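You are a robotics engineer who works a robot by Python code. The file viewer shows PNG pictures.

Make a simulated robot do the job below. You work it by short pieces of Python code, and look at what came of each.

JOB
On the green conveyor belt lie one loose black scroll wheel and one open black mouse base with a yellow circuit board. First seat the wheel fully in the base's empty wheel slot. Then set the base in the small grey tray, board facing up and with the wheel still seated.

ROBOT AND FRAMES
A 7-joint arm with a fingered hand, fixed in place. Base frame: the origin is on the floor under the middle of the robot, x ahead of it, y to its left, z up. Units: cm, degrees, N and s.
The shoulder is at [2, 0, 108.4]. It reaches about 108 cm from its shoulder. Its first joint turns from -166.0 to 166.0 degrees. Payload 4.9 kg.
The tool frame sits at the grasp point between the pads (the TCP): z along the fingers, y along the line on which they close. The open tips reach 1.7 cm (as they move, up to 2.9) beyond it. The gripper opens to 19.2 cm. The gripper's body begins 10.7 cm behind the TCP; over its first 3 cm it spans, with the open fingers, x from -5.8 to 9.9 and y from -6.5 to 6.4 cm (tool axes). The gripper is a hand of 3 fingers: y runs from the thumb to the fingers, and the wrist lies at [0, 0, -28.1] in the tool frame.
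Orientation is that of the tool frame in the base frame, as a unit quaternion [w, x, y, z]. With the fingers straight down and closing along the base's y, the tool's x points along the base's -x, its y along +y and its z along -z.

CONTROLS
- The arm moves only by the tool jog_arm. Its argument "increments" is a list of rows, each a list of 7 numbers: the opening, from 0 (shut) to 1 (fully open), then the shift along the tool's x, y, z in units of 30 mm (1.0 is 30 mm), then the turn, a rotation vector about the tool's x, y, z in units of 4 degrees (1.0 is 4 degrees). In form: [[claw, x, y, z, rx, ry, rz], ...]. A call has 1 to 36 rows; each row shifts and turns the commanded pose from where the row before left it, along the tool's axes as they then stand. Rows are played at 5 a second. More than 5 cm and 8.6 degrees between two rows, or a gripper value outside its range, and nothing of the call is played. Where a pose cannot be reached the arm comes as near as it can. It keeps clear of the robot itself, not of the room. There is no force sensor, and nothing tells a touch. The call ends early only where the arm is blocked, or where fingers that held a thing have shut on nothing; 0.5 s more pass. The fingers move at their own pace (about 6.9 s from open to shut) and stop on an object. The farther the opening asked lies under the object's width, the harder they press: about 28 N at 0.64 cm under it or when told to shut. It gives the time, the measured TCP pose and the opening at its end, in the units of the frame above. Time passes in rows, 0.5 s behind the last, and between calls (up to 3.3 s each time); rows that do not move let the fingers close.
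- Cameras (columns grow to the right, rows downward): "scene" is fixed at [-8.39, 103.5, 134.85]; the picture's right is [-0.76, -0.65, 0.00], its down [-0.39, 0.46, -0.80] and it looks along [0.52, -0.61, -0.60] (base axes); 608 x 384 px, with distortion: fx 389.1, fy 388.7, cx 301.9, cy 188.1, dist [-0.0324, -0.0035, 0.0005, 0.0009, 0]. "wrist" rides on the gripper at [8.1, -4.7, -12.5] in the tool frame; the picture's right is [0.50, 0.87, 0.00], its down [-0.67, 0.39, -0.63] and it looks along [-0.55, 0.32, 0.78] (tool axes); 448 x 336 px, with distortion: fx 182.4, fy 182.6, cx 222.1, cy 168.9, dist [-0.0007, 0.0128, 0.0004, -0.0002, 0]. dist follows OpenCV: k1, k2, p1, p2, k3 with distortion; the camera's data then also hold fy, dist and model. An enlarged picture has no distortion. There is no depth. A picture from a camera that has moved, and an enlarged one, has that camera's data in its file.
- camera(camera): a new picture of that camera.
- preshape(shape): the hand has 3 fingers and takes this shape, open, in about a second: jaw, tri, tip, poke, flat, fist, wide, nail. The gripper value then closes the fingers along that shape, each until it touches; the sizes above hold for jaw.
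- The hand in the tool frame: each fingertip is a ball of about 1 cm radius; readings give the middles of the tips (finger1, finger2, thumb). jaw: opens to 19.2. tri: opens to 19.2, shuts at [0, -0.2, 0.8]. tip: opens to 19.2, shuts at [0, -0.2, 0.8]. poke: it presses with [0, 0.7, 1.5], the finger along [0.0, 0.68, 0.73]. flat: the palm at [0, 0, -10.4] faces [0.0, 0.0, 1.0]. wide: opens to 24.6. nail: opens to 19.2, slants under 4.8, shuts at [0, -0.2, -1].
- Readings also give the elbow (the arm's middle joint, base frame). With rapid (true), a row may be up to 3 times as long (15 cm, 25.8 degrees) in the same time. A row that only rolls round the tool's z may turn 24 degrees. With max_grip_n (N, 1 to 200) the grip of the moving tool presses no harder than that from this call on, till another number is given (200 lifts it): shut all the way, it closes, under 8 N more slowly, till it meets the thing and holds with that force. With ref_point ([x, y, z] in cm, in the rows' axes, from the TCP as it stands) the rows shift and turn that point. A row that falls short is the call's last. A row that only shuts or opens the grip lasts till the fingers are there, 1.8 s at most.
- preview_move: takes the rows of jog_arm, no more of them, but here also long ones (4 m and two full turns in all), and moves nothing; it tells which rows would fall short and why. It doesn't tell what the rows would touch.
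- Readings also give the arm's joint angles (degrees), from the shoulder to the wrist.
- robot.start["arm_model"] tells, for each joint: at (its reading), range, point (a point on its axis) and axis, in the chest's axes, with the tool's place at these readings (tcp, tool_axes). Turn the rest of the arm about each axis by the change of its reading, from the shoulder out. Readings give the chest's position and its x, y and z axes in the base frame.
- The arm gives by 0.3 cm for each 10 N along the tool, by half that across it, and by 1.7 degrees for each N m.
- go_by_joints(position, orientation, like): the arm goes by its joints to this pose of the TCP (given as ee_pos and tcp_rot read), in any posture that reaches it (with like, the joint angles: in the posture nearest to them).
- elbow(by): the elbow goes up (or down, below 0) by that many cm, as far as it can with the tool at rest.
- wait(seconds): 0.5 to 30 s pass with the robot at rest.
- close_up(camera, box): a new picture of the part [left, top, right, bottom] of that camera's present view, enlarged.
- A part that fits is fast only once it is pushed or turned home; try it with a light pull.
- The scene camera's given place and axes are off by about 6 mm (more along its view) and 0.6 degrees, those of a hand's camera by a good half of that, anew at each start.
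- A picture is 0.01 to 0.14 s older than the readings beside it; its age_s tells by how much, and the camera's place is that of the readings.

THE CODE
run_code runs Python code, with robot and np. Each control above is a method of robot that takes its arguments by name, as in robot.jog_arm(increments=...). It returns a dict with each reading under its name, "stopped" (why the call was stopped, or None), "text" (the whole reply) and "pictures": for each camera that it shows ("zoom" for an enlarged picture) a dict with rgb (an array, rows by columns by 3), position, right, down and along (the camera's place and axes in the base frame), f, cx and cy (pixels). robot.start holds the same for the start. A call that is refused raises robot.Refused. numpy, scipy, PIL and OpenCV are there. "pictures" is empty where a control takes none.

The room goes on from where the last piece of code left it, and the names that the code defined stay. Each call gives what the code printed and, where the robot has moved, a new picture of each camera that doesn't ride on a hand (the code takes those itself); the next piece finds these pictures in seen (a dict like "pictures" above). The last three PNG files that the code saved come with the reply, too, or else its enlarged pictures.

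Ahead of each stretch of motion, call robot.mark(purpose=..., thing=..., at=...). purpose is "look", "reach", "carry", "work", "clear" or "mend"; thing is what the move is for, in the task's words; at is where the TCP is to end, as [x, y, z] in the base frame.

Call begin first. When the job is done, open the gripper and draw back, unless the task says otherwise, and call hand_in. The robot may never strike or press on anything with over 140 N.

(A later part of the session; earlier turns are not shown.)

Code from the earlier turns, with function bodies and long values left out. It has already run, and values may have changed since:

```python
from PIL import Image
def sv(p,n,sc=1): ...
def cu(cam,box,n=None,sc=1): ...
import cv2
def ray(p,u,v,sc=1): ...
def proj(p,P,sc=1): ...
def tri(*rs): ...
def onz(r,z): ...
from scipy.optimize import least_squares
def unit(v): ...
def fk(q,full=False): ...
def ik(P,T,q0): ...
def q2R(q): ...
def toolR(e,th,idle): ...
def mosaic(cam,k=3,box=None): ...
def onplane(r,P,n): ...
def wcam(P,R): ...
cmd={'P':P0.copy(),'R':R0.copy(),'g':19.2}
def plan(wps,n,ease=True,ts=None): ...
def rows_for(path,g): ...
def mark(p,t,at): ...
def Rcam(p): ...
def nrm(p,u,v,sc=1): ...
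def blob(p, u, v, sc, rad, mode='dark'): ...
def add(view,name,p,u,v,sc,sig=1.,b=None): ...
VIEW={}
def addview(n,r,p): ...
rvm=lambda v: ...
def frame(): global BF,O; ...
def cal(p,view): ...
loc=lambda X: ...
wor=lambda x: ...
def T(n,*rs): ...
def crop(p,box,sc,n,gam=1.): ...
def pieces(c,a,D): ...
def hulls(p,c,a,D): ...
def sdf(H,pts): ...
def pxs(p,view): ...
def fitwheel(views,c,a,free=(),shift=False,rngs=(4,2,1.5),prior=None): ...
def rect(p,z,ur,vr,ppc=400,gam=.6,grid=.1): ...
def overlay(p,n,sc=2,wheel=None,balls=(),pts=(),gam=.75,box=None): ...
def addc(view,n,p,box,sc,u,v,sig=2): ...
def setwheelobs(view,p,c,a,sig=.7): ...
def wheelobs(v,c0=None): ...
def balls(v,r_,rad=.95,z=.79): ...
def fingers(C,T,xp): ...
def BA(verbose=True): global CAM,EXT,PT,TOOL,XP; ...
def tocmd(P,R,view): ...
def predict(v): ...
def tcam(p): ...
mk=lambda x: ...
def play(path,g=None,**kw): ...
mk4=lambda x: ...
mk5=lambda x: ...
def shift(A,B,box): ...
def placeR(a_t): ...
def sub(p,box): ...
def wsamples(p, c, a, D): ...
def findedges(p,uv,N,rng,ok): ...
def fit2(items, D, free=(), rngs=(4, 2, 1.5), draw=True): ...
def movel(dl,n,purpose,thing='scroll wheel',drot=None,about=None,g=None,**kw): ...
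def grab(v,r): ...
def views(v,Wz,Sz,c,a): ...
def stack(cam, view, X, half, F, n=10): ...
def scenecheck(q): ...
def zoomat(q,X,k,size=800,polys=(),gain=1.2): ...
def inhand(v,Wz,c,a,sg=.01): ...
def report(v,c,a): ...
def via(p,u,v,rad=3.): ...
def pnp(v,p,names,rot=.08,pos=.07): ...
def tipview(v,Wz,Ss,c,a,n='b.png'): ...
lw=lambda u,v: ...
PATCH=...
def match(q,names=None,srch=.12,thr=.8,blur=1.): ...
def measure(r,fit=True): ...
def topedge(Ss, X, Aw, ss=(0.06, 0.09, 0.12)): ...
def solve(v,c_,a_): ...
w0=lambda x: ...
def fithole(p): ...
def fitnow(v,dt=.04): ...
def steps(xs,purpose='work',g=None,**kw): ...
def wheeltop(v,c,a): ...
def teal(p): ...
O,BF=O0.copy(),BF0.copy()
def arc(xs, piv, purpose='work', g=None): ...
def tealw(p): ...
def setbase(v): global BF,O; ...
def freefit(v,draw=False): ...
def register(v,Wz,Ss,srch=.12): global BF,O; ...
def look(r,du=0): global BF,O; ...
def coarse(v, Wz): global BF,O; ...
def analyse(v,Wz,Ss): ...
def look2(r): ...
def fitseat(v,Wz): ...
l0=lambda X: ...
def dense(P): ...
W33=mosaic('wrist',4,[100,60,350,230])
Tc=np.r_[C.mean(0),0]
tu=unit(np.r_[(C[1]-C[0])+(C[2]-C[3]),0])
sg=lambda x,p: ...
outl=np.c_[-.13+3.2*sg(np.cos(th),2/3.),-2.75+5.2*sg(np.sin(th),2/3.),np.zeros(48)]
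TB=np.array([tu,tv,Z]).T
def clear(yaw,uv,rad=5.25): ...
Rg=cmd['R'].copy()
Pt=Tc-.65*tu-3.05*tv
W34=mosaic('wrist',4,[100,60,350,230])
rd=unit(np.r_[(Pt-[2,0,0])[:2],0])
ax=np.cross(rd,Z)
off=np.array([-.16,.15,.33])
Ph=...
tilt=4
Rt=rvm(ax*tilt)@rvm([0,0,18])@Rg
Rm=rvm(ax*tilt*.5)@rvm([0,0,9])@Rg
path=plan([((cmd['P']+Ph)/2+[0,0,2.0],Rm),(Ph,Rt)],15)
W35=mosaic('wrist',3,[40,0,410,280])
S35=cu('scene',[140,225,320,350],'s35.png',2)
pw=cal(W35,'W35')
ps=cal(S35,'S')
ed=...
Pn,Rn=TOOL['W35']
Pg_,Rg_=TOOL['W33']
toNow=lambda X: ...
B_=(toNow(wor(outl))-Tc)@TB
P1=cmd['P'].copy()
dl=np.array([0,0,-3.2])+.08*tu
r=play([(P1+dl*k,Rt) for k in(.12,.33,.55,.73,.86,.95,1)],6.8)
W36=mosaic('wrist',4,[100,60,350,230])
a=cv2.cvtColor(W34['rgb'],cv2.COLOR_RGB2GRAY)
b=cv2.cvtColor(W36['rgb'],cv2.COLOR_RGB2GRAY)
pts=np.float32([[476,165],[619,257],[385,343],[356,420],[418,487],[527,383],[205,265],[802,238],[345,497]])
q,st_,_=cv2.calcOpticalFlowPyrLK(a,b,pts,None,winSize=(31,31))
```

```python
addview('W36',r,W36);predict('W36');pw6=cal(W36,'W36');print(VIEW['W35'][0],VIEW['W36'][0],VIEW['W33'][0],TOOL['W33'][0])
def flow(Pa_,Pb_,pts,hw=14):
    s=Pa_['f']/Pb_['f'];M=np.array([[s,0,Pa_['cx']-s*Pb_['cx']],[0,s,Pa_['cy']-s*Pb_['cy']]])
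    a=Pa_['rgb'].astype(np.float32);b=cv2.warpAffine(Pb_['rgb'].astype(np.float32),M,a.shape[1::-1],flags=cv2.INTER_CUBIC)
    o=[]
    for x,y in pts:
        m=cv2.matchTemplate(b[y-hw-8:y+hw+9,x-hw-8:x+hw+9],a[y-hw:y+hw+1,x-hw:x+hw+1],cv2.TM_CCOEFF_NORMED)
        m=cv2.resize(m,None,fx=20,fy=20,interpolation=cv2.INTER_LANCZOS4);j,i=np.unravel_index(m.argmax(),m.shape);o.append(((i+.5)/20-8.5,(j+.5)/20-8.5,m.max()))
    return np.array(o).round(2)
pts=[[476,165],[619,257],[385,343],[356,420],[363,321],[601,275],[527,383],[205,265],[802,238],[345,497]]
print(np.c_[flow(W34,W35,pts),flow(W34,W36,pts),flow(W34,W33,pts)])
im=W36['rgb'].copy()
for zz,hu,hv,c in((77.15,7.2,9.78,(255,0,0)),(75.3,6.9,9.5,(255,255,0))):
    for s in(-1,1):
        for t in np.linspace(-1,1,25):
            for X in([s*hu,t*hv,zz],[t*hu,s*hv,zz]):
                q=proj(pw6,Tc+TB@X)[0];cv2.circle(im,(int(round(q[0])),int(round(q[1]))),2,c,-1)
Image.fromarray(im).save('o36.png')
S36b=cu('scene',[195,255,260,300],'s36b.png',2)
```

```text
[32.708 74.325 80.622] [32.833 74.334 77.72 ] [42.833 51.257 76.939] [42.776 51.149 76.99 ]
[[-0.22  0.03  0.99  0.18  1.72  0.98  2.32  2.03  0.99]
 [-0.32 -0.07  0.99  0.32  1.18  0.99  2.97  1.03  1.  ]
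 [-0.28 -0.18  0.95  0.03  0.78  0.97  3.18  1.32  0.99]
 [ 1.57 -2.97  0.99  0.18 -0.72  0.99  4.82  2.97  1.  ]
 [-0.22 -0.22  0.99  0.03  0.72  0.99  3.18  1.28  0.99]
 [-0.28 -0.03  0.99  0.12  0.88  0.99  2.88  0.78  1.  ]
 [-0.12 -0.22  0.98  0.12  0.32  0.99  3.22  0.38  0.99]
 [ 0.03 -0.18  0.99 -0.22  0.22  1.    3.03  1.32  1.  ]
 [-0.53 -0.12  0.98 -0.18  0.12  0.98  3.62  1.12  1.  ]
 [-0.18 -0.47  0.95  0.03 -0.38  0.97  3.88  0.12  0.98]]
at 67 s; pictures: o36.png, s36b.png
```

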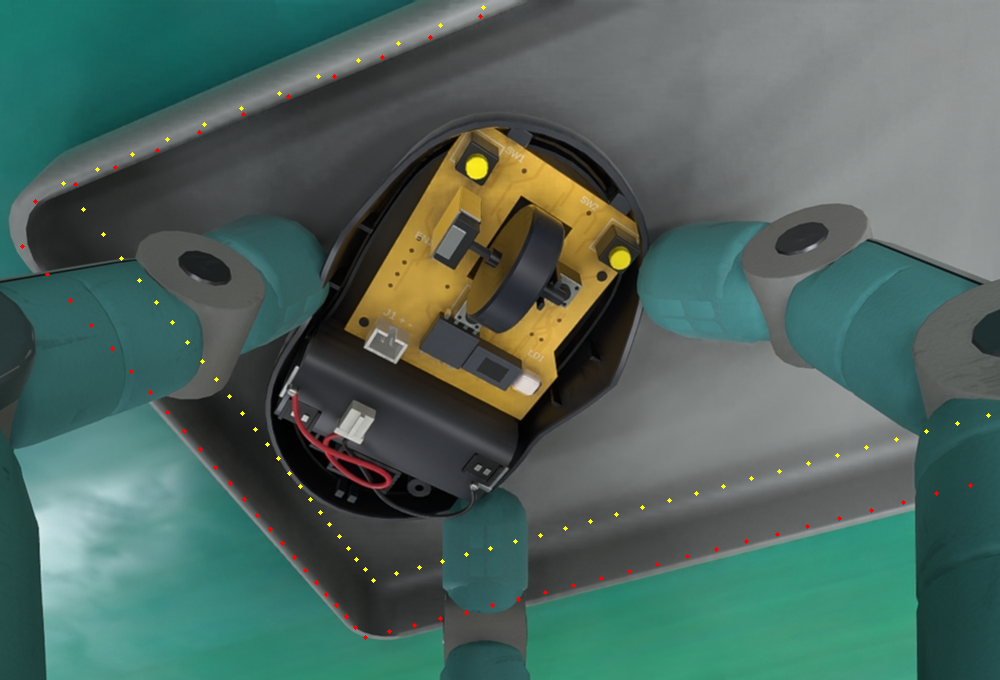

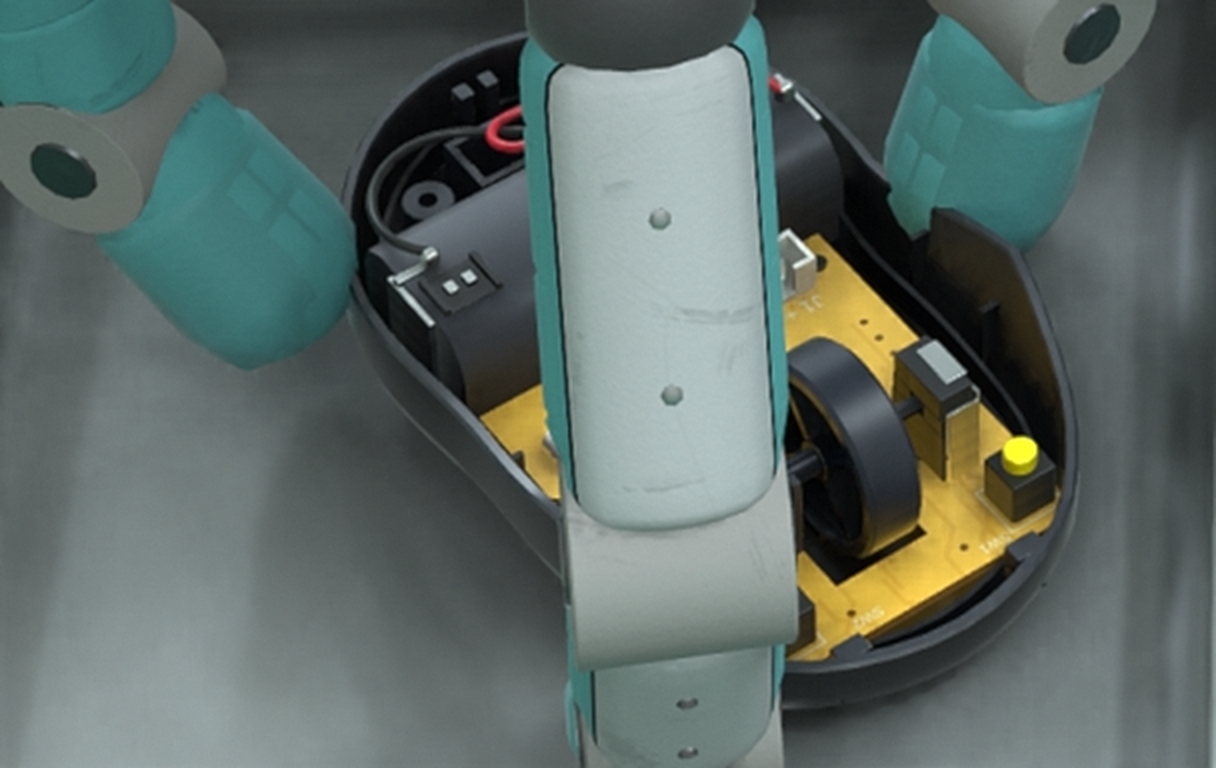

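```python
Pend=np.array(r['ee_pos'])+[0,0,15]-6*rd
mark('clear','mouse base',r['ee_pos'])
r=play([(cmd['P'],Rt)]*5,np.array([7.15,7.5,7.85,8.3,8.8]))
W37=mosaic('wrist',4,[100,60,350,230]);sv(W37,'w37.png')
S37=cu('scene',[180,240,280,310],'s37.png',2)
```

```text
clock: 69.0
ee_pos: [32.76, 74.33, 77.76]
tcp_rot: [0.013, 0.055, 0.998, 0.034]
finger_gap: 9.14
shape: jaw
fingertips: [[4.63, 2.65, 0.77], [-4.64, 2.69, 0.81], [0.02, -5.69, 0.89]]
joint angles: [-72.6, 88.6, -7.2, 17.6, -0.6, 77.3, -11.0] 
stopped: None
meas-cmd [ 0.062 -0.217 -0.12 ] [ 0.123 -0.147 -0.366]
at 69 s; pictures: scene, w37.png, s37.png
```

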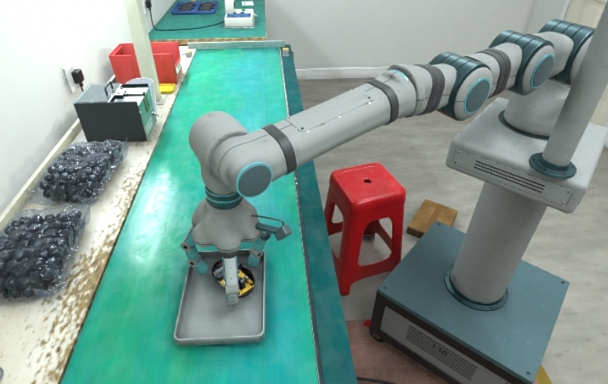

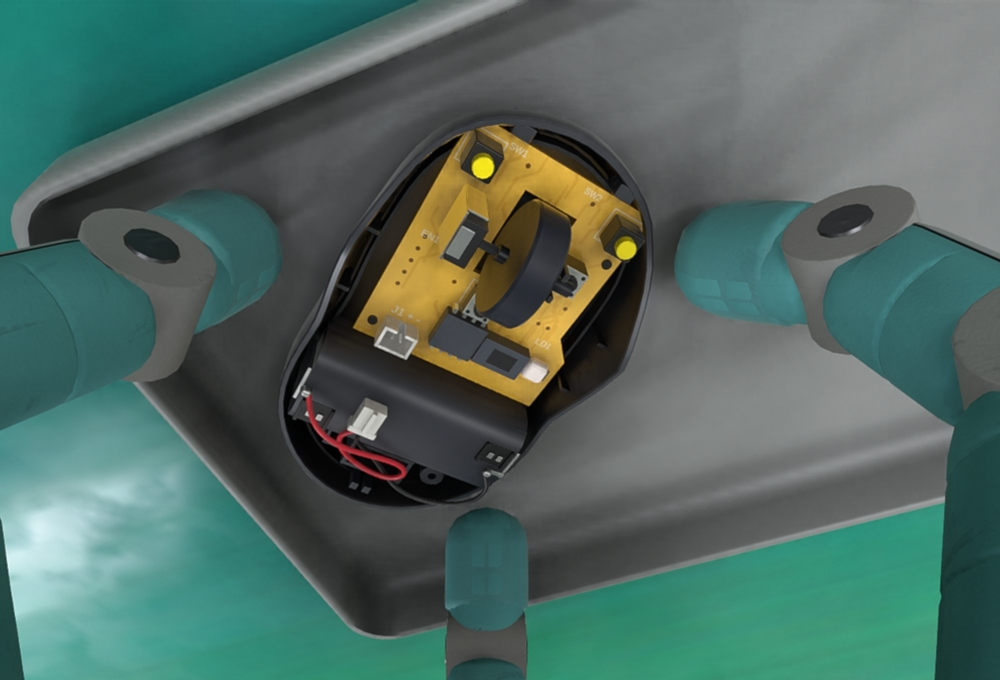

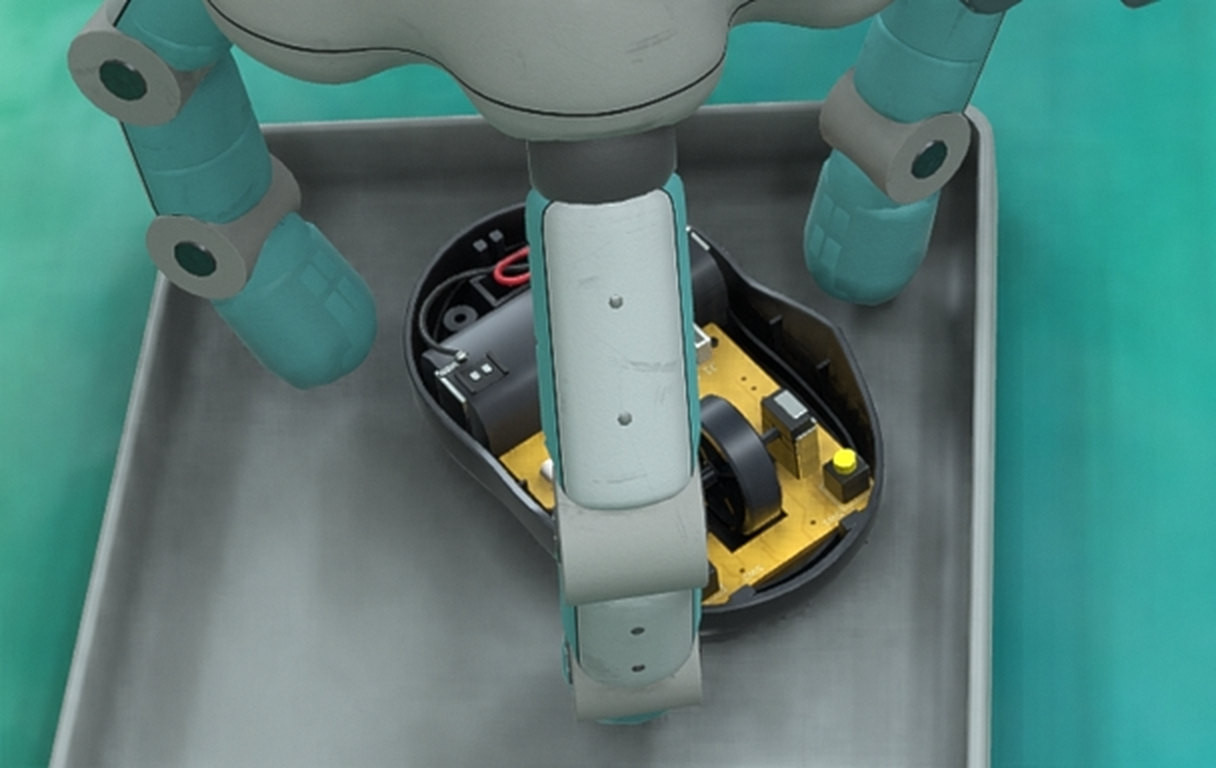

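```python
addview('W37',r,W37);predict('W37');pw7=cal(W37,'W37')
Ob,BFb=O.copy(),BF.copy()
p33=cal(W33,'W33')
corr=[((367,323),(372,320),0),((604,276),(606,264),0),((526,171),(528,166),0),((450,287),(455,282),0),((535,334),(539,324),0)]
L=np.array([loc(onz(ray(p33,*a),Ob[2]+z)) for a,b,z in corr]);uv=np.array([b for a,b,z in corr],float)
Pn,Rn=TOOL['W37'];Oi=toNow(Ob)[0];BFi=rvm([0,0,18])@BFb
def st7(x):
    global O,BF
    O=Oi+x[:3];BF=rvm(x[3:])@BFi
def f(x): st7(x);return np.r_[(proj(pw7,wor(L))-uv).ravel(),x[3:5]]
x=least_squares(f,np.zeros(6)).x;st7(x)
for sr in(.12,.04):
    mw=match(pw7,srch=sr,thr=.75)
    def f(x): st7(x);return (proj(pw7,wor([PATCH[k][0] for k in mw]))-list(mw.values())).ravel()/.3
    s=least_squares(f,x,loss='cauchy');x=s.x;st7(x)
print(len(mw),np.median(abs(s.fun)),O,x[3:],BF[:,2])
fitseat('W37',W37)
Z37=cu('wrist',[200,98,262,146],'z37.png',2)
```

```text
16 0.13789662755849957 [30.058 74.015 76.193] [-0.15  -0.201  0.909] [-0.004  0.003  1.   ]
seat [-0.159 -0.013  0.902] [-1.     0.005 -0.008] at z .85: [-0.14  -0.034  0.85 ] 229 0.23439640758110689
at 69 s; pictures: z37.png
```

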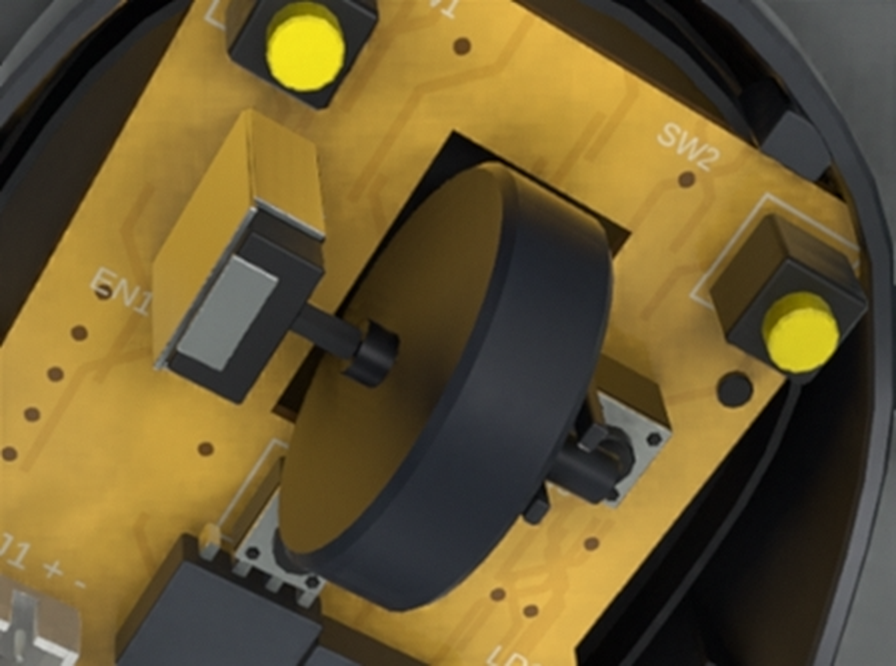

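```python
P1=cmd['P'].copy()
hs=[.6,1.8,3.6,5.8,8.2,10.6,12.8,14.6,15.6,16];bs=[0,0,0,.3,1.2,2.8,4.8,6.8,8.3,9]
path=[(P1+[0,0,h]-b*rd,Rt) for h,b in zip(hs,bs)]
pv=robot.preview_move(increments=rows_for(path,8.8))['text'];print(pv)
if pv.startswith('every'):
    mark('clear','mouse base',path[-1][0]-off)
    r=play(path,8.8)
    S38=cu('scene',[160,240,280,355],'s38.png',2)
    S39=cu('scene',[198,256,266,301],'s39.png',2)
    W38=robot.camera(camera='wrist')['pictures']['wrist'];sv(W38,'w38.png',2)
```

```text
every row is in reach
fingertips at the last pose, as now bent (base frame): [[25.1, 69.3, 92.8], [34.3, 68.4, 93.0], [28.8, 60.5, 92.4]]
clock: 72.1
ee_pos: [29.42, 66.19, 93.54]
tcp_rot: [0.012, 0.055, 0.998, 0.035]
finger_gap: 8.84
shape: jaw
fingertips: [[4.63, 2.65, 0.77], [-4.64, 2.69, 0.81], [0.08, -5.43, 0.67]]
joint angles: [-73.4, 41.6, 10.2, 56.0, -0.7, 68.3, -10.1] 
stopped: None
meas-cmd [ 0.167 -0.042 -0.34 ] [ 0.244 -0.039 -0.361]
at 72 s; pictures: scene, s38.png, s39.png, w38.png
```

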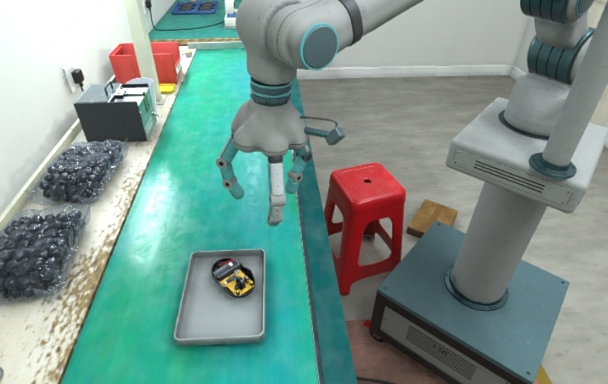

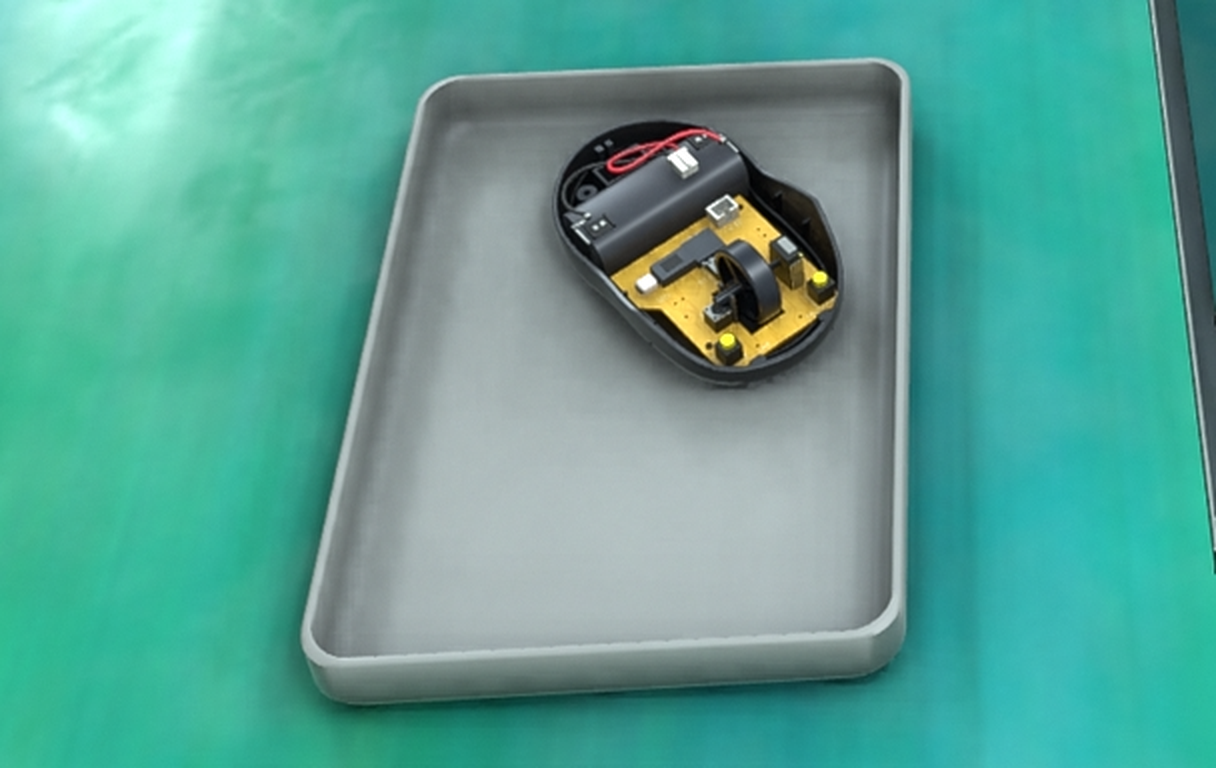

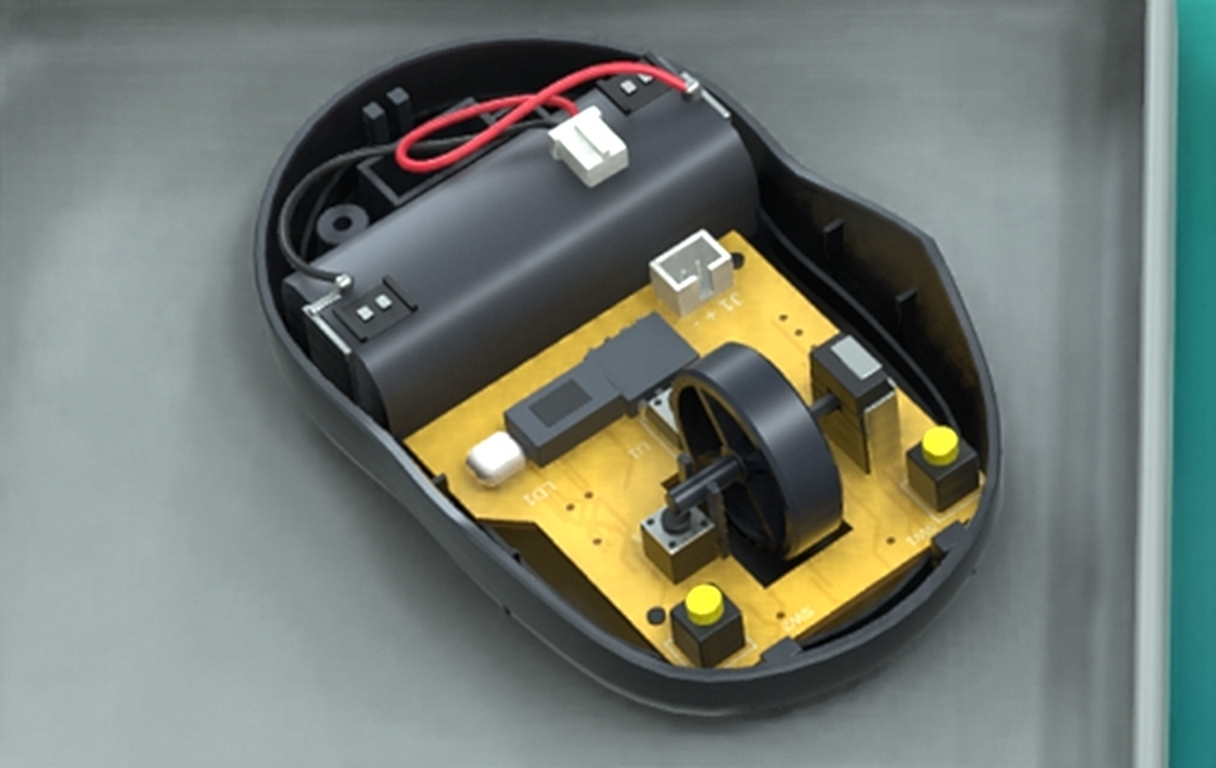

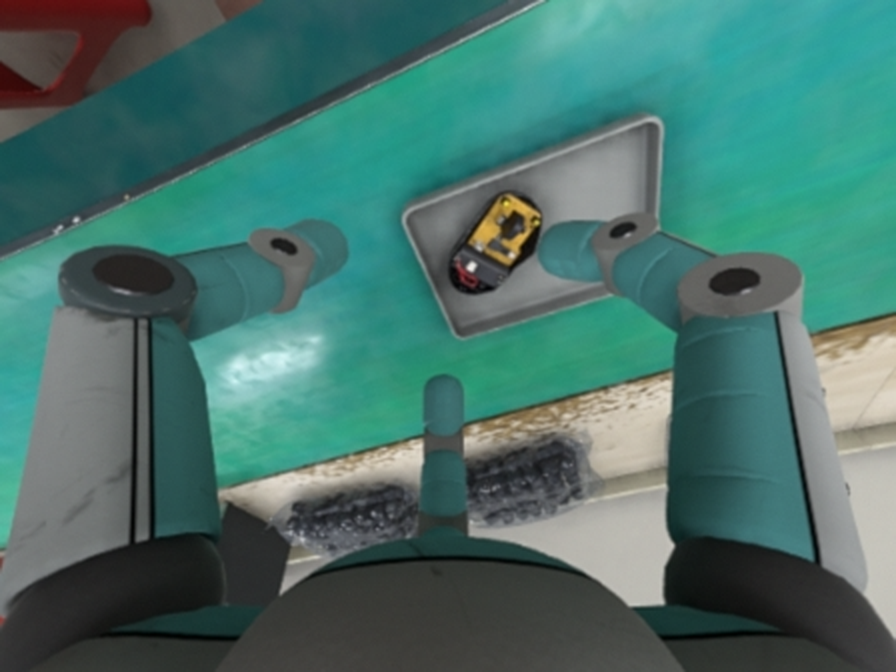

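Request:
hand_in()

```text
Handed in.
```

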